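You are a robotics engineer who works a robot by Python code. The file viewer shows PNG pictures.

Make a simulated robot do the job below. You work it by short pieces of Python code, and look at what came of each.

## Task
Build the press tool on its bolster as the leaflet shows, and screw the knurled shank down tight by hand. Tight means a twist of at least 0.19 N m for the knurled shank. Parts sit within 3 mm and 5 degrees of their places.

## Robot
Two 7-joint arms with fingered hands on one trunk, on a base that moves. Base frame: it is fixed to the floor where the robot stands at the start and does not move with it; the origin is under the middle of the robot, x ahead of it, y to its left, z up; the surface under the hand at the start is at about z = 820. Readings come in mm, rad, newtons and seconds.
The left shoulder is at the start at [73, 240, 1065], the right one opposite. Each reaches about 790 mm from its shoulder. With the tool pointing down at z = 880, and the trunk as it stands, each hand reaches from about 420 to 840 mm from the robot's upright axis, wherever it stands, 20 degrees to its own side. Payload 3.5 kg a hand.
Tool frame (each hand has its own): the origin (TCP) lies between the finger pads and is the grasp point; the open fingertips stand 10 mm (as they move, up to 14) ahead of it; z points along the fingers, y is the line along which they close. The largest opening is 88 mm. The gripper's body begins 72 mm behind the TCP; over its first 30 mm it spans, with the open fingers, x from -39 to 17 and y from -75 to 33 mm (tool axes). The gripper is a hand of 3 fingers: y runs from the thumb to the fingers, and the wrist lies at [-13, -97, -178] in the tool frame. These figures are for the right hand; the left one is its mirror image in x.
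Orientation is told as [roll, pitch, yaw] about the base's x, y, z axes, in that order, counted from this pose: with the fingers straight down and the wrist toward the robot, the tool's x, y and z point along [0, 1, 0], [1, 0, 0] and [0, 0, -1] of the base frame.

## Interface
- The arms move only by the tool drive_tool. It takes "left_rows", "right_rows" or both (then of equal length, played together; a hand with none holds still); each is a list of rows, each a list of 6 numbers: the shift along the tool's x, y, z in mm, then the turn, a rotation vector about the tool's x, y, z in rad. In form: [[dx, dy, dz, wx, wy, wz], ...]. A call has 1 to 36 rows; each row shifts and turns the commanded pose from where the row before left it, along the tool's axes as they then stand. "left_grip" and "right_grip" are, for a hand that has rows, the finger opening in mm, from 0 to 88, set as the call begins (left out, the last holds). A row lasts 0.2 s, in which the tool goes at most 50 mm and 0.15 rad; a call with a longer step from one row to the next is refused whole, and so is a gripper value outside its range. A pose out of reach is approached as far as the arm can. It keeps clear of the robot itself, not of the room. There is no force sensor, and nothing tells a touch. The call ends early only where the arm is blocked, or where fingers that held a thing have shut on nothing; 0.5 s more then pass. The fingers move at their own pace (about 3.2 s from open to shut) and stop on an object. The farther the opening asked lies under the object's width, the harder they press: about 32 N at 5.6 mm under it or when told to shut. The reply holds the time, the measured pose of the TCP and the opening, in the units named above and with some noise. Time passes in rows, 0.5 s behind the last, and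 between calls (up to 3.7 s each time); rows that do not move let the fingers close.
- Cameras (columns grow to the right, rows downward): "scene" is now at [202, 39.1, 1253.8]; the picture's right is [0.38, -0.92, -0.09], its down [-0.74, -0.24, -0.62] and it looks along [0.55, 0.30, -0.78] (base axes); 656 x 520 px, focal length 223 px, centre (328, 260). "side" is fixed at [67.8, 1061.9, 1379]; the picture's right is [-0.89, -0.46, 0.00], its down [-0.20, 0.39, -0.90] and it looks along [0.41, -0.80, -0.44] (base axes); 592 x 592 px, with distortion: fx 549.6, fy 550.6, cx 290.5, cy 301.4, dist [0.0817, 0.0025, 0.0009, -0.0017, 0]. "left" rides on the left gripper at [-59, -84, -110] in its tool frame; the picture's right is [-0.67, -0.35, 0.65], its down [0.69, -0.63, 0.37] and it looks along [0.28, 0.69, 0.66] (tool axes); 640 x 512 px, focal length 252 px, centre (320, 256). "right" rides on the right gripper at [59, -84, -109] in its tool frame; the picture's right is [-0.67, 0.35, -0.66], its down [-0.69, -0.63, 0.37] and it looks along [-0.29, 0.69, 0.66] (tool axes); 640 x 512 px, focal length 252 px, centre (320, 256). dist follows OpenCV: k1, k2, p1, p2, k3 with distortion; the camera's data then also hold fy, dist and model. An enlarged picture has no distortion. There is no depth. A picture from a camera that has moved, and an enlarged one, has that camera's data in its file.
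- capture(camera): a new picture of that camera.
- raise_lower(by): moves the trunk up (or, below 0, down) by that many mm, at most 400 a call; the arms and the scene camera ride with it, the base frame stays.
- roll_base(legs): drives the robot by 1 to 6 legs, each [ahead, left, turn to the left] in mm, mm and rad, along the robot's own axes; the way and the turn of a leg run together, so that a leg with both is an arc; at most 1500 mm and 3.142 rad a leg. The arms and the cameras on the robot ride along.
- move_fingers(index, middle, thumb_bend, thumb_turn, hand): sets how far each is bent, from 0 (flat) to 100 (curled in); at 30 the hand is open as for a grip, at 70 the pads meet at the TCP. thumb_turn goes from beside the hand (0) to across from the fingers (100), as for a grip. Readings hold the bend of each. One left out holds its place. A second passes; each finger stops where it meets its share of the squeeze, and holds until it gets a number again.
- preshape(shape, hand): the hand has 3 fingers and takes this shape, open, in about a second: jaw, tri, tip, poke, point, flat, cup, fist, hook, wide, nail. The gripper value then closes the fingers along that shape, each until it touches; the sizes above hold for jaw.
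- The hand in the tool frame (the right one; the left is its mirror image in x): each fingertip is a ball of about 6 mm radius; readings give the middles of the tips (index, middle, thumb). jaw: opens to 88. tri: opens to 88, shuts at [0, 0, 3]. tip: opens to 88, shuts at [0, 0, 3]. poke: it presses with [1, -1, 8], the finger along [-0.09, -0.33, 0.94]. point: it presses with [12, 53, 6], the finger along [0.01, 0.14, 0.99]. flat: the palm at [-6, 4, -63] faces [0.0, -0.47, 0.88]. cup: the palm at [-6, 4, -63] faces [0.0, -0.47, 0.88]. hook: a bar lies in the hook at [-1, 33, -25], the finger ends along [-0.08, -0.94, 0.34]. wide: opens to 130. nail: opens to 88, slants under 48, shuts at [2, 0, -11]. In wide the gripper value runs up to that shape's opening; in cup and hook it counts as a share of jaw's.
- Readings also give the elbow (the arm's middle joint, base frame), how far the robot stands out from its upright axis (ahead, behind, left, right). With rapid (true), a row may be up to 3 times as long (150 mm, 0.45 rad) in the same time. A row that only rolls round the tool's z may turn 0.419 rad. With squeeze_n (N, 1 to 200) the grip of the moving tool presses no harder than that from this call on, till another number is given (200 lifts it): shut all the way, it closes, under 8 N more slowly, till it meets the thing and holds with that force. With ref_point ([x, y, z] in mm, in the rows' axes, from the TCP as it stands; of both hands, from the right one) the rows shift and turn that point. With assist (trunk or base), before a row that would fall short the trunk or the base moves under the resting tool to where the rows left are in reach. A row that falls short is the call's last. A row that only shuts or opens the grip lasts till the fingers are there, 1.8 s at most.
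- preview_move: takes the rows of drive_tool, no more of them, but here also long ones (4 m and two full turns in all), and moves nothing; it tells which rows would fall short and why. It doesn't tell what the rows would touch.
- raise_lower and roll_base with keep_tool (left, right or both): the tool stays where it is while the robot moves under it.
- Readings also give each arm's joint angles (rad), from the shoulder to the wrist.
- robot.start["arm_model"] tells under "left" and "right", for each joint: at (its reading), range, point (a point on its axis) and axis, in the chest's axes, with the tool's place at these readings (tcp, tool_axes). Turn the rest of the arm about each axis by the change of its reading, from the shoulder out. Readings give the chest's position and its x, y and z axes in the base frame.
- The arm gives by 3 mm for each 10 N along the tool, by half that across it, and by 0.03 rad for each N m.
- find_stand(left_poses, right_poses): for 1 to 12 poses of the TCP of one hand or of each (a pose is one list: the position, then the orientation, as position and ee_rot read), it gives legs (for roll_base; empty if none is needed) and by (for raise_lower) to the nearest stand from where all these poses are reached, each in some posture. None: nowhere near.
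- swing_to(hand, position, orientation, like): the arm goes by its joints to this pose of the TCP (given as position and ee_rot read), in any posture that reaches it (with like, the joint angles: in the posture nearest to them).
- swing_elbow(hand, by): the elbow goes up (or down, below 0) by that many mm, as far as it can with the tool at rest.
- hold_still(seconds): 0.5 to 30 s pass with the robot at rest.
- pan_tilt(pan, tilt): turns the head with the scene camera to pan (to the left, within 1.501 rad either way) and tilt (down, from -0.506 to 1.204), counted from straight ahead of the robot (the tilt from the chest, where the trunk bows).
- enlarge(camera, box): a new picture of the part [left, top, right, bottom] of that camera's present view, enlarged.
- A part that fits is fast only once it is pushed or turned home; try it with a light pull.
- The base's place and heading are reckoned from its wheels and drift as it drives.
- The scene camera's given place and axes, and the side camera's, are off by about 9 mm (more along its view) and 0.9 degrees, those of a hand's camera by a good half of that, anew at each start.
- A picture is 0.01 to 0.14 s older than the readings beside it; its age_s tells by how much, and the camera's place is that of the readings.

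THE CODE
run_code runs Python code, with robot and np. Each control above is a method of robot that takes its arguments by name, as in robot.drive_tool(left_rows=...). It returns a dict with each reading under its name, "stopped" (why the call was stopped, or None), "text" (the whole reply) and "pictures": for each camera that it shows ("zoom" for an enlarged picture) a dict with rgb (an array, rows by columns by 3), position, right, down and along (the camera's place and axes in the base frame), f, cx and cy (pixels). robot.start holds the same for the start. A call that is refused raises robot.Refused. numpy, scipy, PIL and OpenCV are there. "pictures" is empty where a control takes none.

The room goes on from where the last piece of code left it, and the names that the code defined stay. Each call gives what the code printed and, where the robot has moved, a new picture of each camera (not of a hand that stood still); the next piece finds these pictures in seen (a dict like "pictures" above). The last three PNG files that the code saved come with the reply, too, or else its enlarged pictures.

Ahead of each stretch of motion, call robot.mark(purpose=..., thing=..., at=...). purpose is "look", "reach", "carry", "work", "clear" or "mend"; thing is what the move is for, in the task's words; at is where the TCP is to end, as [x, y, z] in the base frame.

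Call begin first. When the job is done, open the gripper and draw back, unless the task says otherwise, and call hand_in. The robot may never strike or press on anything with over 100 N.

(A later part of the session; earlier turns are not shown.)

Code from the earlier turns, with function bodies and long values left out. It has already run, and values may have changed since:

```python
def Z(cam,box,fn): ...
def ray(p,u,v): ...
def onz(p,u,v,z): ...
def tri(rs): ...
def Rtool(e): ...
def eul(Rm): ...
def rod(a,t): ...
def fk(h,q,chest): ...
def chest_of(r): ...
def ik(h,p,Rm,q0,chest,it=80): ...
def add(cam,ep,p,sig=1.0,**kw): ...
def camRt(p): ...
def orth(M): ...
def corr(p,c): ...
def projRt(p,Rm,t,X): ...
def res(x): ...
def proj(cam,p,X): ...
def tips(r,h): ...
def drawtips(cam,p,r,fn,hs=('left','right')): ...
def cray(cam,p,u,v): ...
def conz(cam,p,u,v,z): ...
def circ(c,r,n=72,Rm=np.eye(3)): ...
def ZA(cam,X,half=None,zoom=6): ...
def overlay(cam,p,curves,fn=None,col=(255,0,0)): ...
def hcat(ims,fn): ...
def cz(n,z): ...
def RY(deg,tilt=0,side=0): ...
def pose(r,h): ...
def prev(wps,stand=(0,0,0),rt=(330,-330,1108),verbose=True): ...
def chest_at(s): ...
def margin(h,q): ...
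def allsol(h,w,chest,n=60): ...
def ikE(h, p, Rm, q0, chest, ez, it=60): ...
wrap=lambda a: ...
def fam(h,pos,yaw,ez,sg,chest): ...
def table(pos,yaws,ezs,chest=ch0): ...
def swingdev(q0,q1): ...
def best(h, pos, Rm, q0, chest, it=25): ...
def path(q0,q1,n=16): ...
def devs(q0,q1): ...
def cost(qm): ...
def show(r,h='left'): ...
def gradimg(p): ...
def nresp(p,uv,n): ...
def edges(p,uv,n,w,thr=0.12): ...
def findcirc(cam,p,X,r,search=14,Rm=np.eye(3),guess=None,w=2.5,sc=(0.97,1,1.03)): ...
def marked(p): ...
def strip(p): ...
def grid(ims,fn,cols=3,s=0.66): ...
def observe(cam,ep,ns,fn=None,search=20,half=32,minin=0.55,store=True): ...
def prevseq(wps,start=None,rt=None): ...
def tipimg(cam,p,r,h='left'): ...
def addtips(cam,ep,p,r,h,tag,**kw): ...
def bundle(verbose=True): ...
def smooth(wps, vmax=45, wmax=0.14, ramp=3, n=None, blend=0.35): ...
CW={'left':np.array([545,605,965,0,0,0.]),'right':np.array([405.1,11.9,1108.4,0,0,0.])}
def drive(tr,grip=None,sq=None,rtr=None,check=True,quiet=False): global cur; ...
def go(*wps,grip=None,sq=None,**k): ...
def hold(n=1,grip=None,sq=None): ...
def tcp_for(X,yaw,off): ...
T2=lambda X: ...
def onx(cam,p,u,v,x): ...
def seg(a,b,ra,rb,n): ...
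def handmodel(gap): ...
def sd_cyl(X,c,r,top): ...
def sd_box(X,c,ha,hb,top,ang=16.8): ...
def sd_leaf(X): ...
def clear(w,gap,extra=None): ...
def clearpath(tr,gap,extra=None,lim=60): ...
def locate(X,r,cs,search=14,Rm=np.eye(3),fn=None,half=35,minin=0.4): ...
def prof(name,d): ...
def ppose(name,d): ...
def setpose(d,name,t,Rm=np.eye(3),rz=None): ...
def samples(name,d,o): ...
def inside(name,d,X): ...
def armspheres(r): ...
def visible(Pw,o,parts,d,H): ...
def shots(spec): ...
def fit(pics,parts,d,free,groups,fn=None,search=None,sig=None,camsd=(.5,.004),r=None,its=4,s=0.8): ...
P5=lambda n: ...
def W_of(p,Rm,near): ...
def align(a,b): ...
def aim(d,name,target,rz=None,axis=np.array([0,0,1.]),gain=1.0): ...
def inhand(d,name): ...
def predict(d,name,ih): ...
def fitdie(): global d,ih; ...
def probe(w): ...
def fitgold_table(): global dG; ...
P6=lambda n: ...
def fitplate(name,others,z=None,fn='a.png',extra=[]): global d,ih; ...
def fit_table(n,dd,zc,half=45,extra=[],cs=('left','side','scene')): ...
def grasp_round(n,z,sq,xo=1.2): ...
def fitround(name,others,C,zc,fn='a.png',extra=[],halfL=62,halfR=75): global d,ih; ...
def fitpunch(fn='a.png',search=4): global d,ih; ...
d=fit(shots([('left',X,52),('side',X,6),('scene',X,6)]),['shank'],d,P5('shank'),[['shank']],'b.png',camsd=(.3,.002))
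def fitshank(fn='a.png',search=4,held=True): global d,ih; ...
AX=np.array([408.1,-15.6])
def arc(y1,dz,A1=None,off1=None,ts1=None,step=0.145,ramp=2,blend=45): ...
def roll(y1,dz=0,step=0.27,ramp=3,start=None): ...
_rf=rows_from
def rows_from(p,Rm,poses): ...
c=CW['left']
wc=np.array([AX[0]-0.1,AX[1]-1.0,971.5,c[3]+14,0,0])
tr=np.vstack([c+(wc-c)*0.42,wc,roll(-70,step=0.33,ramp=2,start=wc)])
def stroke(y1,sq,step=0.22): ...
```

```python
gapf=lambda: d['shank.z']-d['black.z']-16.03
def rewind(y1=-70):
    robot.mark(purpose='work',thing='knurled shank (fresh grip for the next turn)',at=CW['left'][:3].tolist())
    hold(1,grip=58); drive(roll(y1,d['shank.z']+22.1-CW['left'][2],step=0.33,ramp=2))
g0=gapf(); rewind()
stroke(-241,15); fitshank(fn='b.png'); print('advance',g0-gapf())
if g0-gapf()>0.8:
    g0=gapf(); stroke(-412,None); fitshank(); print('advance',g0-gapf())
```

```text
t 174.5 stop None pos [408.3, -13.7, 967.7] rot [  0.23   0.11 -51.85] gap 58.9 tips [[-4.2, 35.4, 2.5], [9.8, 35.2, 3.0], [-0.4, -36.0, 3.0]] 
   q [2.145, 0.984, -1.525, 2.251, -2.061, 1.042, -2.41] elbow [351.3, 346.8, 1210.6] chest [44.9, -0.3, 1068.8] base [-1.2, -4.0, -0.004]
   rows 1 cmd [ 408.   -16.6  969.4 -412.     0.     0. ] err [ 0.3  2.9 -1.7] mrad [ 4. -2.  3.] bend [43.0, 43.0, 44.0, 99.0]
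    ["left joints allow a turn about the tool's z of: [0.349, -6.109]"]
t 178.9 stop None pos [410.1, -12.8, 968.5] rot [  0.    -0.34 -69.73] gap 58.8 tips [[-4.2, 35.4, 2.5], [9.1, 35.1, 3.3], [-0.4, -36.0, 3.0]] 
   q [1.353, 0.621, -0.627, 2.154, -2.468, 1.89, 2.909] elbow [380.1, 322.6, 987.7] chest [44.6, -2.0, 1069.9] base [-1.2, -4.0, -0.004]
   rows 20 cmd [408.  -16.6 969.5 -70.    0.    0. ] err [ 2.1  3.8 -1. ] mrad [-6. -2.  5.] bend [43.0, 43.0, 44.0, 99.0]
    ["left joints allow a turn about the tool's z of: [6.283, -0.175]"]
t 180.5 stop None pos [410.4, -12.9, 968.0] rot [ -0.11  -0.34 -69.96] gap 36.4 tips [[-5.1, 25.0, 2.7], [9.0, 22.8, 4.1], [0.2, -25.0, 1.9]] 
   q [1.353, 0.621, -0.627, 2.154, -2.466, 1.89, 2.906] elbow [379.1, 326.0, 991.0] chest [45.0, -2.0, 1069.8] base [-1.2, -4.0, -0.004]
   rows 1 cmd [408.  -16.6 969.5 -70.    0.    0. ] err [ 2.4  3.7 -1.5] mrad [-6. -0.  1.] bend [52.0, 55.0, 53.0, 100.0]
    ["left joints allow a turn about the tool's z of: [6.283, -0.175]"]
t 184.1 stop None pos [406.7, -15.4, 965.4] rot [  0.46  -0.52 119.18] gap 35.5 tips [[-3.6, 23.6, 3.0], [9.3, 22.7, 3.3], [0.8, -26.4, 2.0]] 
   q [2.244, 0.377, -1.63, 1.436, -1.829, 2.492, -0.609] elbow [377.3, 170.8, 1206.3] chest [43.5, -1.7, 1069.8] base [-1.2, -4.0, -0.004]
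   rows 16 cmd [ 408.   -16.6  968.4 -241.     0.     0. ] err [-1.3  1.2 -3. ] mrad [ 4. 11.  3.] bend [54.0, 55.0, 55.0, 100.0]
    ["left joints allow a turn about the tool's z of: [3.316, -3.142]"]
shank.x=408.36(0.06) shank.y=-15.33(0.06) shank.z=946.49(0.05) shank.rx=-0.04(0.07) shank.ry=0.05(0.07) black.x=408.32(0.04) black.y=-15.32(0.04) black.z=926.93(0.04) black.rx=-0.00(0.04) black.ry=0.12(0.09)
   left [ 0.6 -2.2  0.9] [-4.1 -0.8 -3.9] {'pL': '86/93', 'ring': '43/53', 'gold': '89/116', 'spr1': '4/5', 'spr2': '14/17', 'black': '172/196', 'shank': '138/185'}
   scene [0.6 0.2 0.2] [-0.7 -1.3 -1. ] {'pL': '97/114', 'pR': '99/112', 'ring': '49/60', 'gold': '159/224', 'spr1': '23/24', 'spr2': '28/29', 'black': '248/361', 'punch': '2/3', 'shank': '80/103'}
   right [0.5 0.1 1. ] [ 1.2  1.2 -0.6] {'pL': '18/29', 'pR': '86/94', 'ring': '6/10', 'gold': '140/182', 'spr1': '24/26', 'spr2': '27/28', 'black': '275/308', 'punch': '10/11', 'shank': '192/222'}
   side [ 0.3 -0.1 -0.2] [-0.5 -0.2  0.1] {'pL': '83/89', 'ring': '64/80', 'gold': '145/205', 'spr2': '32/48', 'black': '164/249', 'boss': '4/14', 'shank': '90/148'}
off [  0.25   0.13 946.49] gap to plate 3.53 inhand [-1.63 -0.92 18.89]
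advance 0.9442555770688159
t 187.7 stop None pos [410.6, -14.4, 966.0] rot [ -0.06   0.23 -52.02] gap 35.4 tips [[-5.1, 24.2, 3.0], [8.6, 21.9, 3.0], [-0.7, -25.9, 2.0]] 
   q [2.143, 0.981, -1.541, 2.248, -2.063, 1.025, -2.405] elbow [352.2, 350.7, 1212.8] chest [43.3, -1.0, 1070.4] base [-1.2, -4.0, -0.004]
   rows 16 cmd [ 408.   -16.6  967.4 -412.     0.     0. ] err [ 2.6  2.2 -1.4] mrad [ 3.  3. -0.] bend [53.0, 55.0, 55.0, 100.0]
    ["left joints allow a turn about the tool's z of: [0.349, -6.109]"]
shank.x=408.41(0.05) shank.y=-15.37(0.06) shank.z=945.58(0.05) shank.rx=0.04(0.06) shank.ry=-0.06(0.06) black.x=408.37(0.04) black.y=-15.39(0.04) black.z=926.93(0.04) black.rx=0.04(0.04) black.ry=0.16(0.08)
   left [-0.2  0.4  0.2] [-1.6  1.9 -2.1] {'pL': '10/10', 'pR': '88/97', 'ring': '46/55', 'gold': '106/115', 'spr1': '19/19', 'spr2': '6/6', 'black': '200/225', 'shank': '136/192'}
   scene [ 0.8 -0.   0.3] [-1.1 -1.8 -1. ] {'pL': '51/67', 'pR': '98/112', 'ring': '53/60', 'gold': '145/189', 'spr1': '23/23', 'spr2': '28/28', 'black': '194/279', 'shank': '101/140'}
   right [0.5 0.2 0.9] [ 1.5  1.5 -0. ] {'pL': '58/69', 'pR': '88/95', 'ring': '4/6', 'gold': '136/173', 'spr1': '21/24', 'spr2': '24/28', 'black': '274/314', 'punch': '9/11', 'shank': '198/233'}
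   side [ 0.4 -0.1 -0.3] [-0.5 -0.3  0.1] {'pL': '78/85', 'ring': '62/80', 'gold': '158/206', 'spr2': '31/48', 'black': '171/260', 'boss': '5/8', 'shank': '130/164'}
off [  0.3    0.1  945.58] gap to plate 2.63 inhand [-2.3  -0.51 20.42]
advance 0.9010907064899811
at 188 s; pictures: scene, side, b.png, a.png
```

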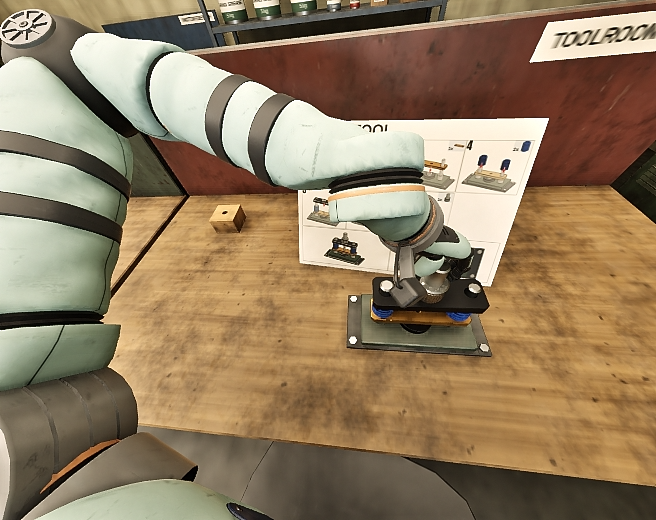

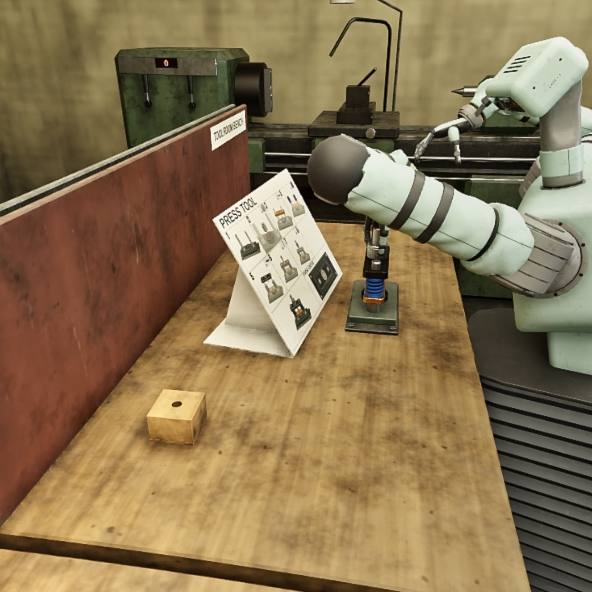

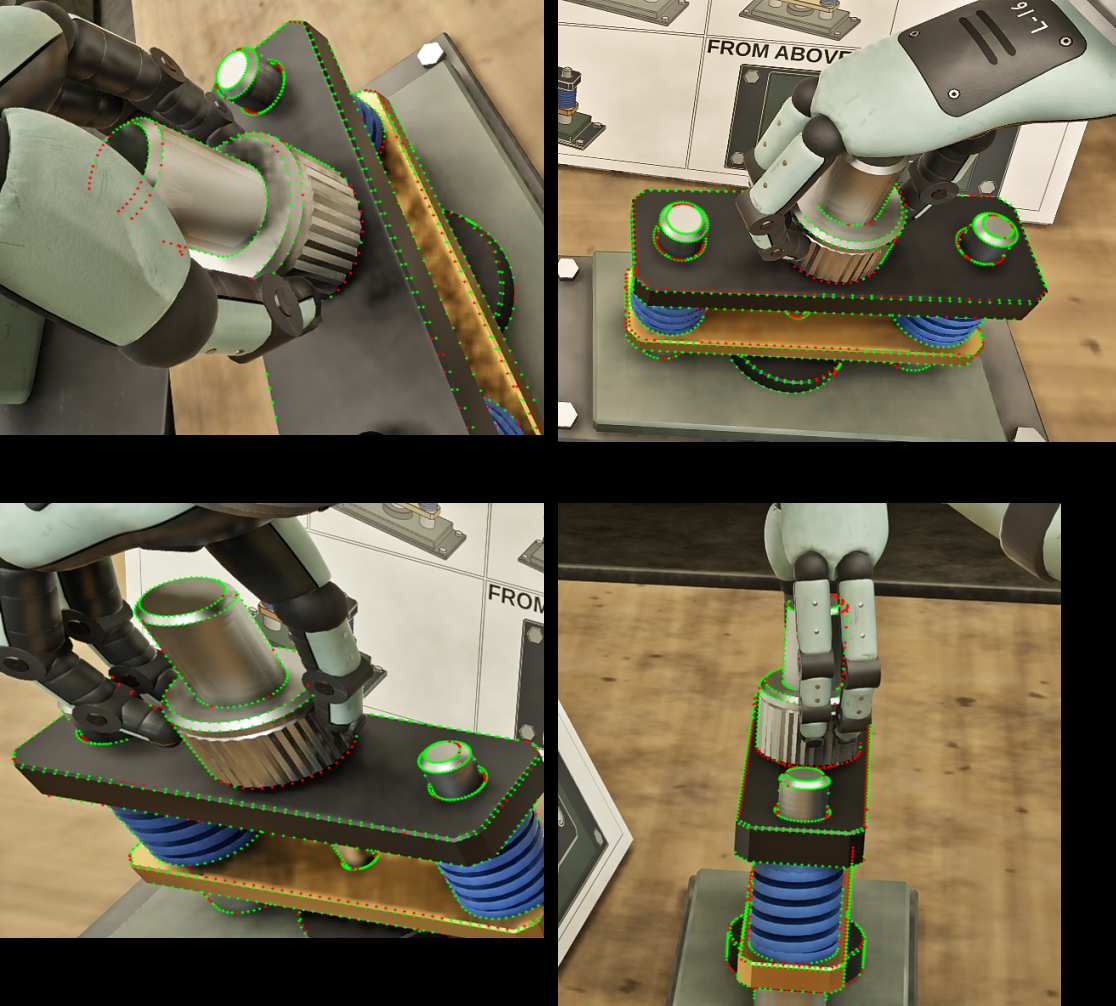

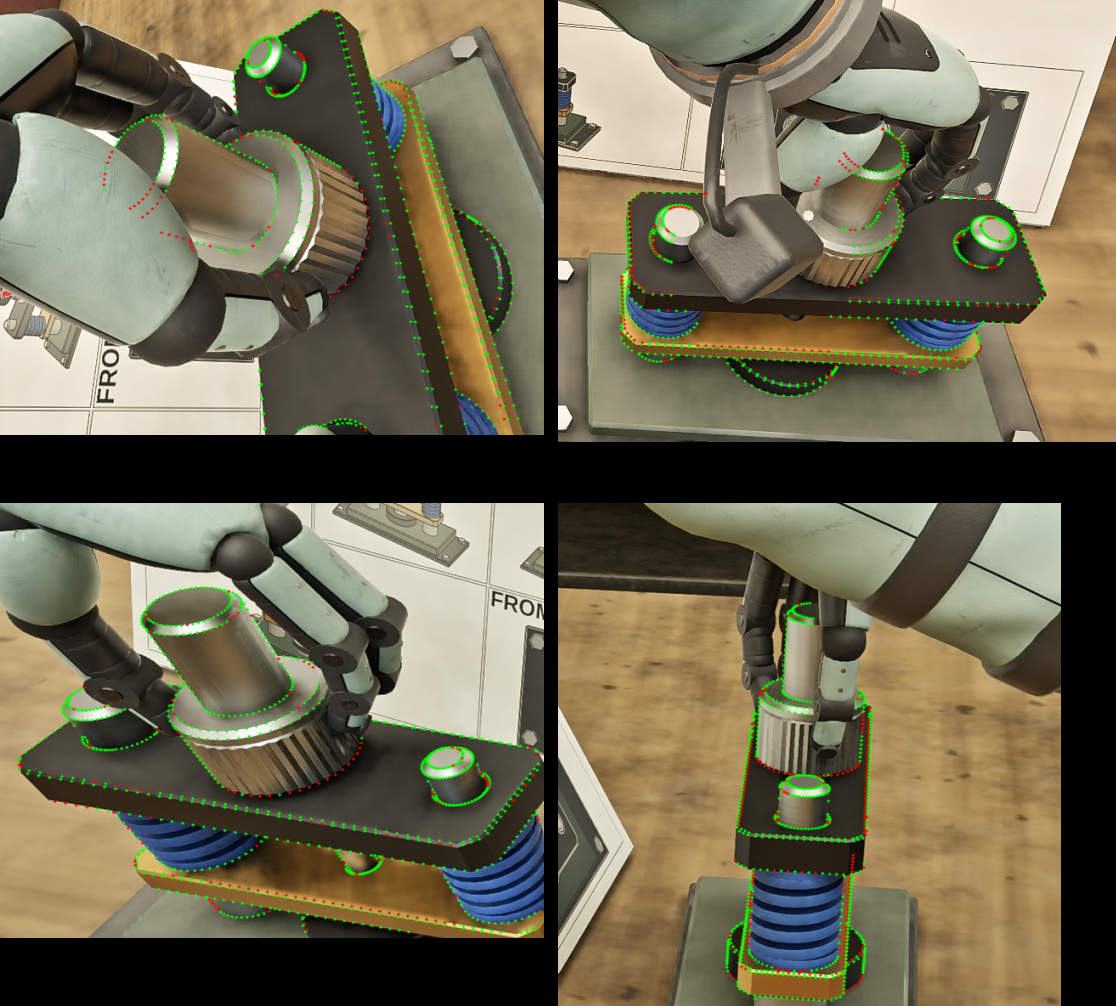

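```python
g0=gapf(); rewind(-90)
stroke(-185,16); fitshank(fn='b.png'); print('advance',g0-gapf(),'free',95/180)
if g0-gapf()>0.44:
    g0=gapf(); stroke(-280,None); fitshank(); print('advance',g0-gapf(),'free',95/180)
```

```text
t 188.9 stop None pos [410.6, -13.9, 966.2] rot [ -0.06   0.23 -51.97] gap 57.8 tips [[-5.2, 34.7, 3.1], [8.6, 34.8, 4.2], [-0.3, -35.2, 3.0]] 
   q [2.143, 0.981, -1.541, 2.248, -2.061, 1.026, -2.405] elbow [352.2, 350.7, 1212.8] chest [43.3, -0.6, 1070.4] base [-1.2, -4.0, -0.004]
   rows 1 cmd [ 408.   -16.6  967.4 -412.     0.     0. ] err [ 2.6  2.7 -1.2] mrad [3. 3. 1.] bend [43.0, 44.0, 44.0, 99.0]
    ["left joints allow a turn about the tool's z of: [0.349, -6.109]"]
t 193.1 stop None pos [410.4, -13.9, 966.1] rot [ -0.11  -0.06 -89.73] gap 57.9 tips [[-5.2, 34.7, 3.1], [8.6, 34.8, 4.2], [0.2, -36.2, 3.1]] 
   q [1.351, 0.611, -0.611, 2.033, -2.236, 1.845, 2.529] elbow [381.3, 321.0, 988.2] chest [43.6, -0.6, 1070.1] base [-1.2, -4.0, -0.004]
   rows 19 cmd [408.  -16.6 967.7 -90.    0.    0. ] err [ 2.4  2.7 -1.6] mrad [-1.  2.  5.] bend [44.0, 44.0, 44.0, 99.0]
    ["left joints allow a turn about the tool's z of: [5.934, -0.524]"]
t 195.0 stop None pos [410.3, -13.9, 965.8] rot [ -0.11  -0.11 -89.84] gap 37.8 tips [[-4.4, 27.3, 3.0], [10.2, 24.6, 3.4], [-0.9, -23.8, 2.6]] 
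   q [1.347, 0.611, -0.609, 2.035, -2.234, 1.843, 2.525] elbow [378.7, 320.8, 987.1] chest [43.8, -1.0, 1070.1] base [-1.2, -4.0, -0.004]
   rows 1 cmd [408.  -16.6 967.7 -90.    0.    0. ] err [ 2.3  2.7 -1.9] mrad [-2.  2.  3.] bend [51.0, 53.0, 53.0, 100.0]
    ["left joints allow a turn about the tool's z of: [5.934, -0.524]"]
t 197.4 stop None pos [408.1, -16.7, 964.2] rot [  0.4   -0.11 175.21] gap 35.5 tips [[-4.6, 26.5, 2.6], [10.6, 25.6, 4.1], [0.8, -24.1, 2.0]] 
   q [1.855, 0.499, -1.189, 1.431, -1.73, 2.342, 0.503] elbow [404.0, 237.9, 1112.6] chest [46.1, -3.9, 1069.9] base [-1.2, -4.0, -0.004]
   rows 10 cmd [ 408.   -16.6  967.1 -185.     0.     0. ] err [ 0.1 -0.1 -2.9] mrad [-7.  3.  4.] bend [51.0, 53.0, 57.0, 100.0]
    ["left joints allow a turn about the tool's z of: [4.189, -2.269]"]
shank.x=408.42(0.06) shank.y=-15.45(0.06) shank.z=945.08(0.05) shank.rx=-0.07(0.07) shank.ry=-0.07(0.07) black.x=408.36(0.03) black.y=-15.38(0.03) black.z=926.91(0.03) black.rx=-0.04(0.04) black.ry=0.03(0.08)
   left [ 0.5 -2.  -0.3] [-0.6  1.3 -3.5] {'pL': '95/105', 'pR': '65/71', 'ring': '45/57', 'die': '1/1', 'gold': '112/138', 'spr1': '8/8', 'spr2': '17/23', 'black': '187/251', 'punch': '0/3', 'shank': '137/180'}
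   scene [0.7 0.2 0.2] [-0.8 -1.4 -1.3] {'pL': '88/114', 'pR': '101/112', 'ring': '52/60', 'gold': '161/224', 'spr1': '23/23', 'spr2': '25/29', 'black': '259/365', 'punch': '2/3', 'shank': '61/99'}
   right [-0.8  0.3  0.4] [ 1.3  0.9 -1.2] {'pL': '29/34', 'pR': '83/95', 'ring': '6/10', 'gold': '139/180', 'spr1': '22/22', 'spr2': '23/28', 'black': '265/293', 'punch': '10/11', 'shank': '199/234'}
   side [ 0.3 -0.1 -0. ] [-0.4 -0.3  0.6] {'pL': '80/91', 'ring': '60/80', 'gold': '149/205', 'spr2': '31/48', 'black': '155/217', 'shank': '15/35'}
off [  0.32   0.01 945.08] gap to plate 2.14 inhand [-1.4  -0.25 19.11]
advance 0.49028008579909965 free 0.5277777777777778
t 199.7 stop None pos [406.5, -15.5, 963.2] rot [ 0.46 -0.06 80.16] gap 35.5 tips [[-3.8, 25.1, 3.2], [10.4, 23.2, 2.9], [0.4, -26.2, 3.0]] 
   q [2.363, 0.389, -1.672, 1.667, -1.958, 2.311, -0.991] elbow [359.4, 166.0, 1235.5] chest [43.5, -2.8, 1069.4] base [-1.2, -4.0, -0.004]
   rows 10 cmd [ 408.   -16.6  966.5 -280.     0.     0. ] err [-1.5  1.1 -3.3] mrad [2. 8. 3.] bend [53.0, 55.0, 55.0, 100.0]
    ["left joints allow a turn about the tool's z of: [2.618, -3.84]"]
shank.x=408.45(0.05) shank.y=-15.42(0.07) shank.z=944.56(0.05) shank.rx=-0.08(0.10) shank.ry=-0.19(0.07) black.x=408.32(0.04) black.y=-15.37(0.04) black.z=926.97(0.04) black.rx=0.03(0.04) black.ry=0.13(0.10)
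   left [0.4 0.3 0.7] [-0.5 -1.7 -5.8] {'pR': '91/103', 'black': '91/113', 'shank': '138/188'}
   scene [0.5 0.4 0. ] [-0.2 -1.5 -0.9] {'pL': '97/114', 'pR': '72/78', 'ring': '51/60', 'gold': '160/224', 'spr1': '24/24', 'spr2': '28/30', 'black': '245/333', 'punch': '2/3', 'shank': '144/179'}
   right [ 0.3 -0.2 -0.1] [ 2.5  0.3 -3. ] {'pL': '99/108', 'pR': '82/95', 'ring': '9/12', 'gold': '142/182', 'spr1': '22/24', 'spr2': '26/28', 'black': '291/330', 'punch': '10/11', 'shank': '101/137'}
   side [ 0.4 -0.1 -0.3] [-0.5 -0.3 -0.1] {'pL': '80/89', 'ring': '59/79', 'gold': '151/207', 'spr2': '33/48', 'black': '166/250', 'shank': '97/145'}
off [  0.34   0.05 944.56] gap to plate 1.56 inhand [-2.05  0.4  18.63]
advance 0.5753808931561935 free 0.5277777777777778
at 200 s; pictures: scene, left, side, b.png, a.png
```

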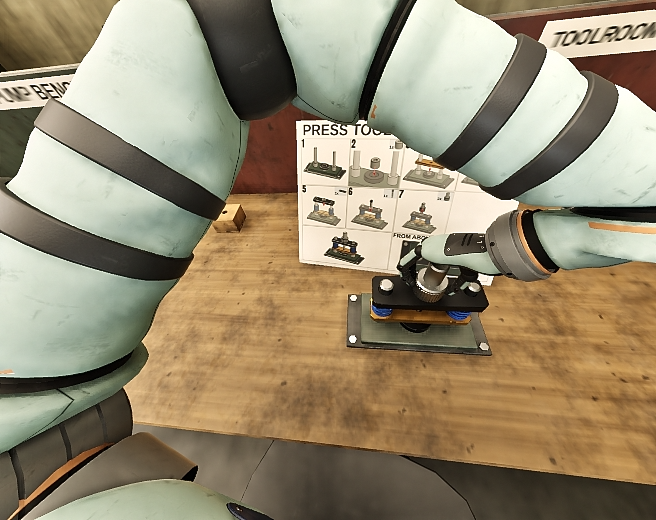

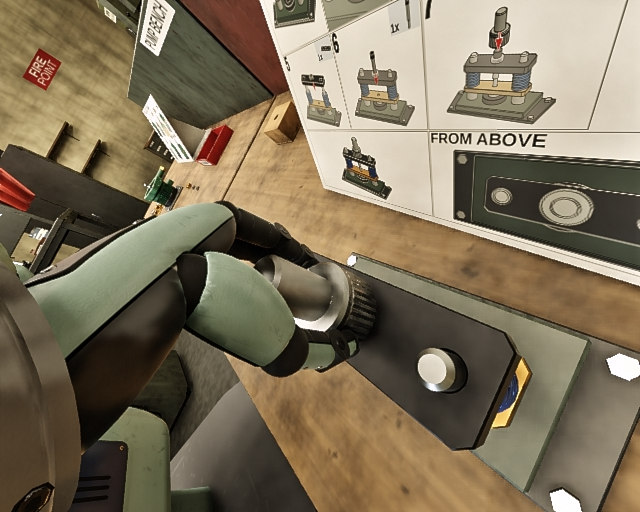

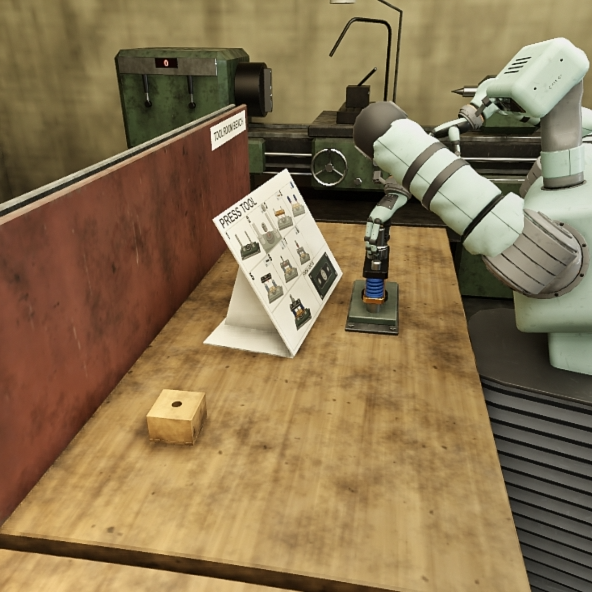

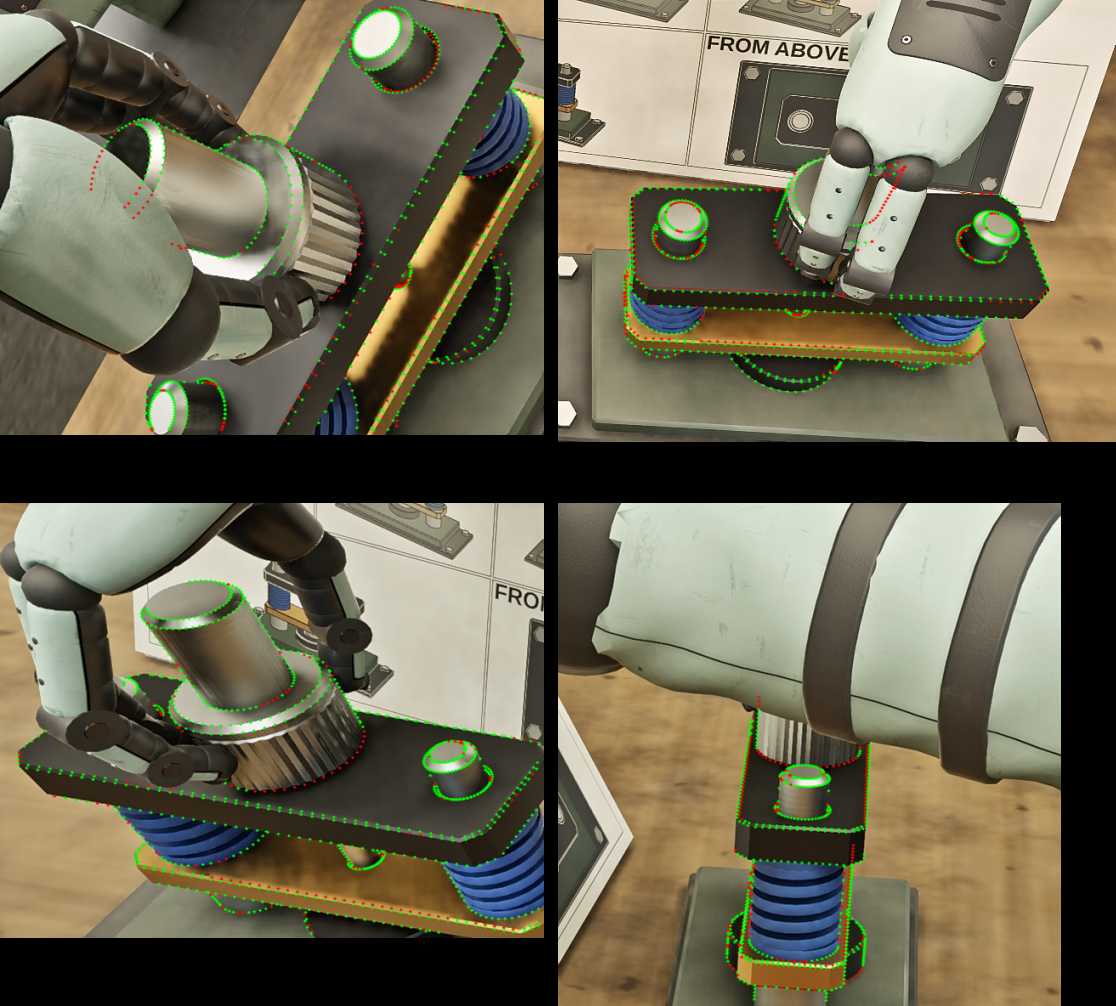

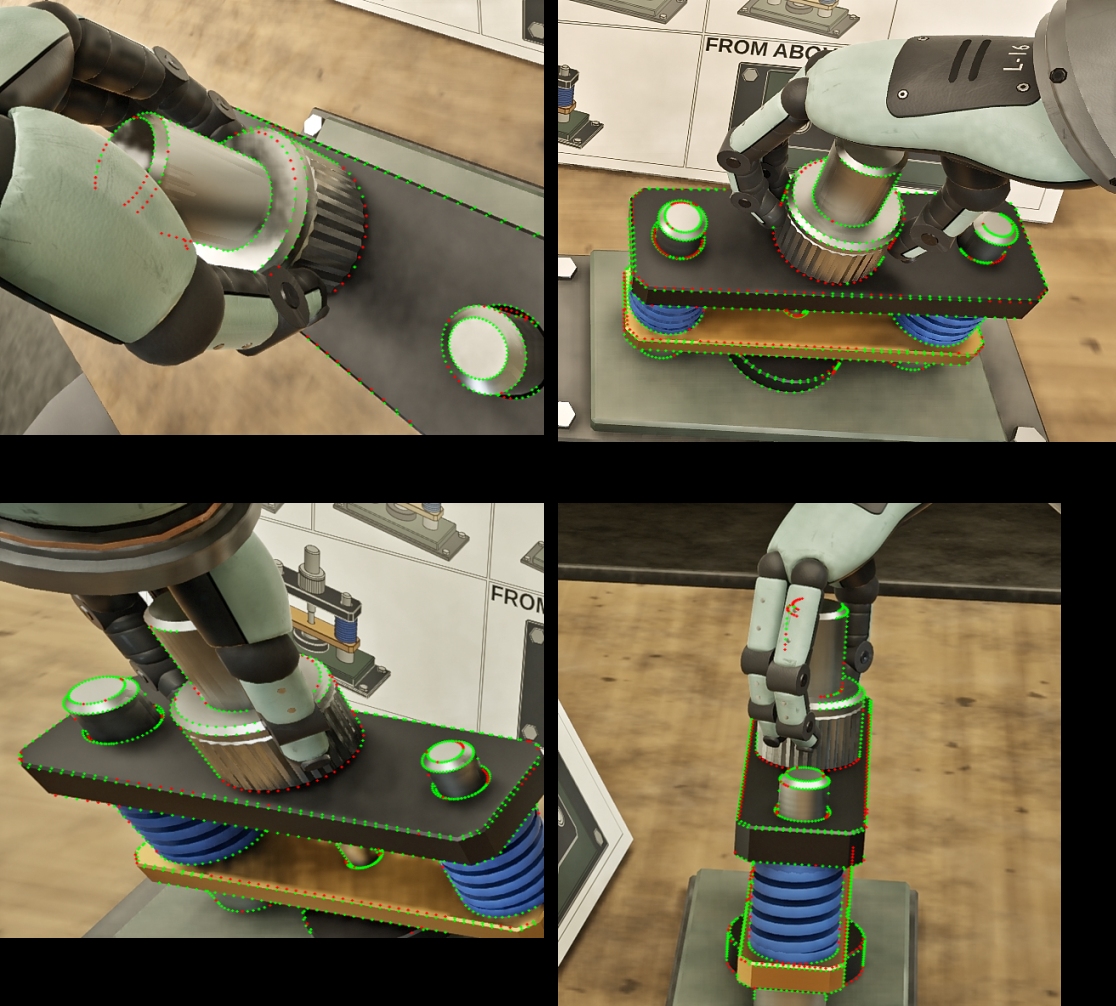

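```python
g0=gapf(); stroke(-405,None); fitshank(); print('advance',g0-gapf(),'free',125/180)
```

```text
t 202.5 stop None pos [408.1, -14.0, 962.8] rot [  0.4   -0.06 -44.63] gap 36.0 tips [[-5.2, 26.7, 3.0], [9.2, 22.5, 3.1], [-1.0, -25.2, 2.1]] 
   q [2.166, 0.953, -1.552, 2.272, -2.166, 1.119, -2.241] elbow [356.3, 341.3, 1216.7] chest [44.0, 0.0, 1068.7] base [-1.2, -4.0, -0.004]
   rows 12 cmd [ 408.   -16.6  965.8 -405.     0.     0. ] err [ 0.1  2.6 -3. ] mrad [ 4. -6.  6.] bend [52.0, 54.0, 55.0, 100.0]
    ["left joints allow a turn about the tool's z of: [0.349, -6.109]"]
shank.x=408.39(0.06) shank.y=-15.27(0.06) shank.z=943.76(0.05) shank.rx=0.07(0.07) shank.ry=-0.01(0.06) black.x=408.36(0.04) black.y=-15.33(0.04) black.z=926.88(0.04) black.rx=0.07(0.04) black.ry=0.15(0.08)
   left [-1.  -0.9  0.2] [-2.1  0.  -2.8] {'pL': '3/3', 'pR': '90/100', 'ring': '52/57', 'gold': '122/134', 'spr1': '22/22', 'spr2': '6/6', 'black': '174/209', 'shank': '134/181'}
   scene [0.8 0.  0.2] [-1.  -1.8 -0.7] {'pL': '95/114', 'pR': '100/110', 'ring': '13/14', 'gold': '91/130', 'spr1': '18/18', 'spr2': '30/31', 'black': '214/308', 'shank': '74/88'}
   right [-0.3 -0.   0.6] [2.4 2.2 0.2] {'pL': '35/44', 'pR': '86/95', 'ring': '4/7', 'gold': '135/175', 'spr1': '22/24', 'spr2': '25/28', 'black': '278/311', 'punch': '8/11', 'shank': '196/229'}
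   side [ 0.4 -0.1 -0.2] [-0.6 -0.3 -0.4] {'pL': '80/89', 'ring': '57/80', 'gold': '154/206', 'spr2': '32/48', 'black': '166/249', 'shank': '128/162'}
off [  0.29   0.2  943.76] gap to plate 0.86 inhand [-0.83  1.08 19.03]
advance 0.705046249148495 free 0.6944444444444444
at 202 s; pictures: scene, left, side, a.png
```

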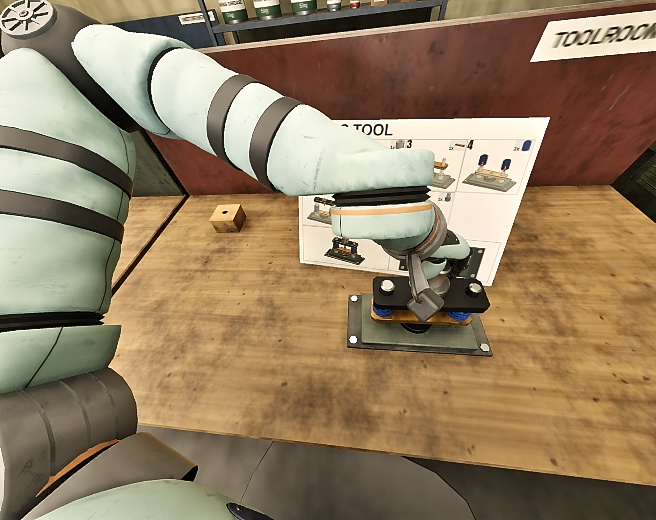

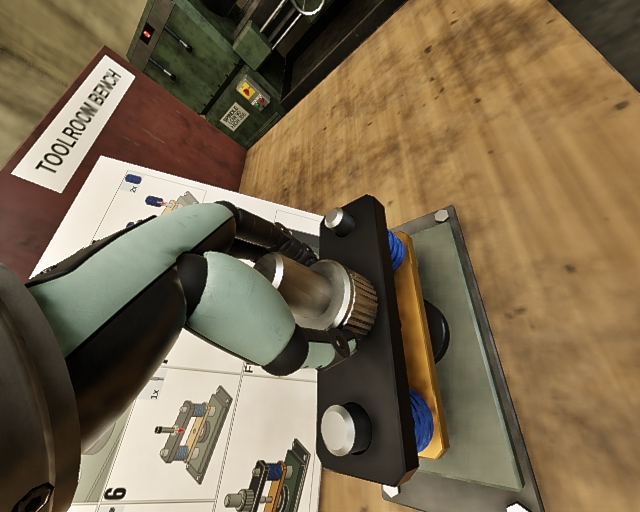

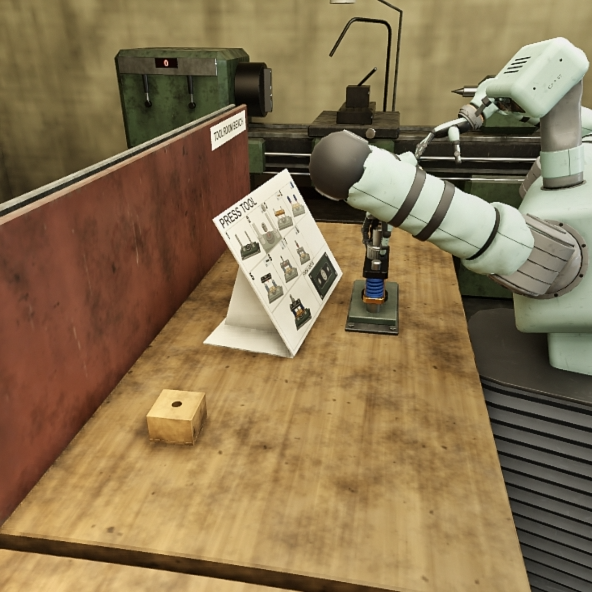

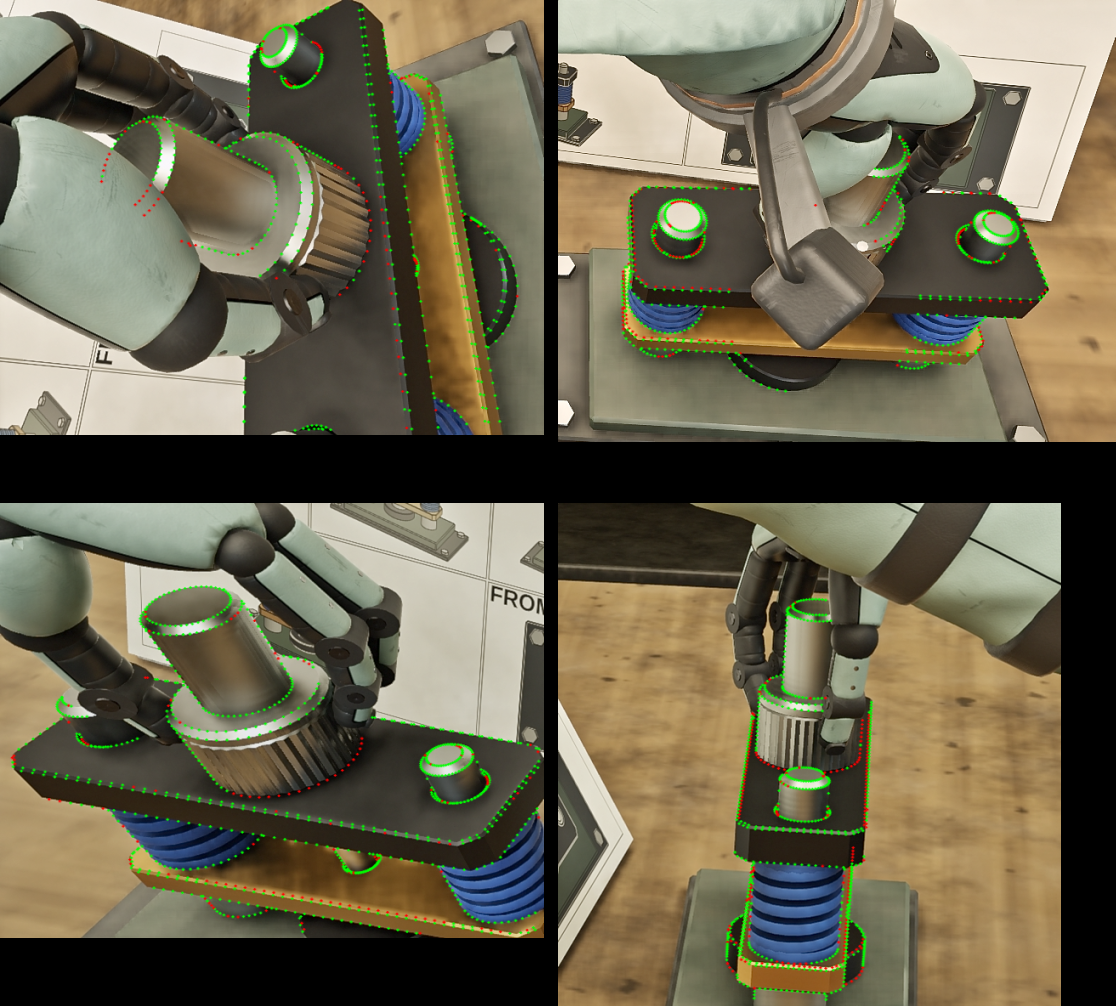

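```python
import inspect
rewind(-110)
stroke(-280,26,step=0.2)
pics=fitshank()
```

```text
t 203.7 stop None pos [410.1, -13.5, 961.5] rot [  0.11  -0.29 -44.75] gap 58.8 tips [[-5.3, 35.3, 3.4], [9.5, 33.8, 2.6], [-0.1, -35.8, 2.9]] 
   q [2.164, 0.956, -1.552, 2.278, -2.171, 1.115, -2.234] elbow [356.3, 341.3, 1216.7] chest [45.0, -1.3, 1070.0] base [-1.2, -4.0, -0.004]
   rows 1 cmd [ 408.   -16.6  965.8 -405.     0.     0. ] err [ 2.1  3.1 -4.3] mrad [-2. -5.  4.] bend [44.0, 44.0, 43.0, 99.0]
    ["left joints allow a turn about the tool's z of: [0.349, -6.109]"]
t 207.7 stop None pos [410.4, -15.0, 962.0] rot [   0.23    0.29 -109.55] gap 59.1 tips [[-5.3, 35.3, 3.4], [9.2, 35.3, 2.5], [-0.1, -35.8, 2.9]] 
   q [1.393, 0.592, -0.651, 1.894, -2.049, 1.876, 2.129] elbow [383.9, 307.9, 995.9] chest [44.6, -0.7, 1071.2] base [-1.2, -4.0, -0.004]
   rows 18 cmd [ 408.   -16.6  965.9 -110.     0.     0. ] err [ 2.4  1.6 -3.9] mrad [ 3. -5.  8.] bend [44.0, 44.0, 43.0, 99.0]
    ["left joints allow a turn about the tool's z of: [5.585, -0.873]"]
t 209.8 stop None pos [410.2, -15.0, 963.3] rot [   0.      0.17 -110.01] gap 33.4 tips [[-6.4, 26.9, 2.9], [9.6, 25.0, 2.7], [0.1, -22.7, 2.0]] 
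   q [1.391, 0.593, -0.651, 1.892, -2.046, 1.876, 2.122] elbow [383.9, 307.9, 995.9] chest [45.0, -0.9, 1071.1] base [-1.2, -4.0, -0.004]
   rows 1 cmd [ 408.   -16.6  965.9 -110.     0.     0. ] err [ 2.2  1.6 -2.6] mrad [ 3. -1. -0.] bend [51.0, 53.0, 58.0, 100.0]
    ["left joints allow a turn about the tool's z of: [5.585, -0.873]"]
t 213.5 stop None pos [416.4, -14.8, 960.0] rot [-0.17 -0.06 80.27] gap 26.6 tips [[-4.1, 17.9, 1.9], [10.3, 23.2, 3.0], [-12.5, -15.4, 0.6]] 
   q [2.342, 0.391, -1.658, 1.663, -2.002, 2.334, -0.993] elbow [359.7, 165.9, 1229.7] chest [48.8, -3.4, 1069.9] base [-1.1, -4.0, -0.004]
   rows 17 cmd [ 408.   -16.6  964.8 -280.     0.     0. ] err [ 8.4  1.8 -4.8] mrad [ 0. -3.  5.] bend [60.0, 55.0, 59.0, 93.0]
    ["left joints allow a turn about the tool's z of: [2.618, -3.84]"]
shank.x=417.70(0.10) shank.y=-14.90(0.13) shank.z=938.41(0.08) shank.rx=-0.80(0.18) shank.ry=-0.61(0.12) black.x=407.86(0.04) black.y=-15.55(0.03) black.z=926.99(0.04) black.rx=0.07(0.04) black.ry=-0.07(0.09)
   left [ 0.3 -1.3  0.6] [  7.2   0.9 -11. ] {'pR': '98/103', 'ring': '17/29', 'black': '84/101', 'shank': '51/168'}
   scene [0.7 0.1 0.3] [-0.7 -1.5 -0.8] {'pL': '97/114', 'pR': '96/113', 'ring': '53/60', 'gold': '165/215', 'spr1': '20/22', 'spr2': '27/29', 'black': '272/364', 'boss': '15/42', 'punch': '2/2', 'shank': '51/154'}
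   right [-0.4 -0.1  0.1] [ 0.6  0.5 -1.3] {'pL': '95/109', 'pR': '85/95', 'ring': '13/17', 'gold': '134/179', 'spr1': '22/23', 'spr2': '23/27', 'black': '276/329', 'boss': '12/53', 'punch': '10/10', 'shank': '33/112'}
   side [ 0.4 -0.1 -0.2] [-0.6 -0.3 -1.2] {'pL': '85/94', 'ring': '58/79', 'gold': '156/206', 'spr2': '32/48', 'black': '143/224', 'boss': '13/48', 'shank': '42/125'}
off [  9.6    0.56 938.41] gap to plate -4.61 inhand [-1.23  0.1  21.59]
at 214 s; pictures: scene, left, side, a.png
```

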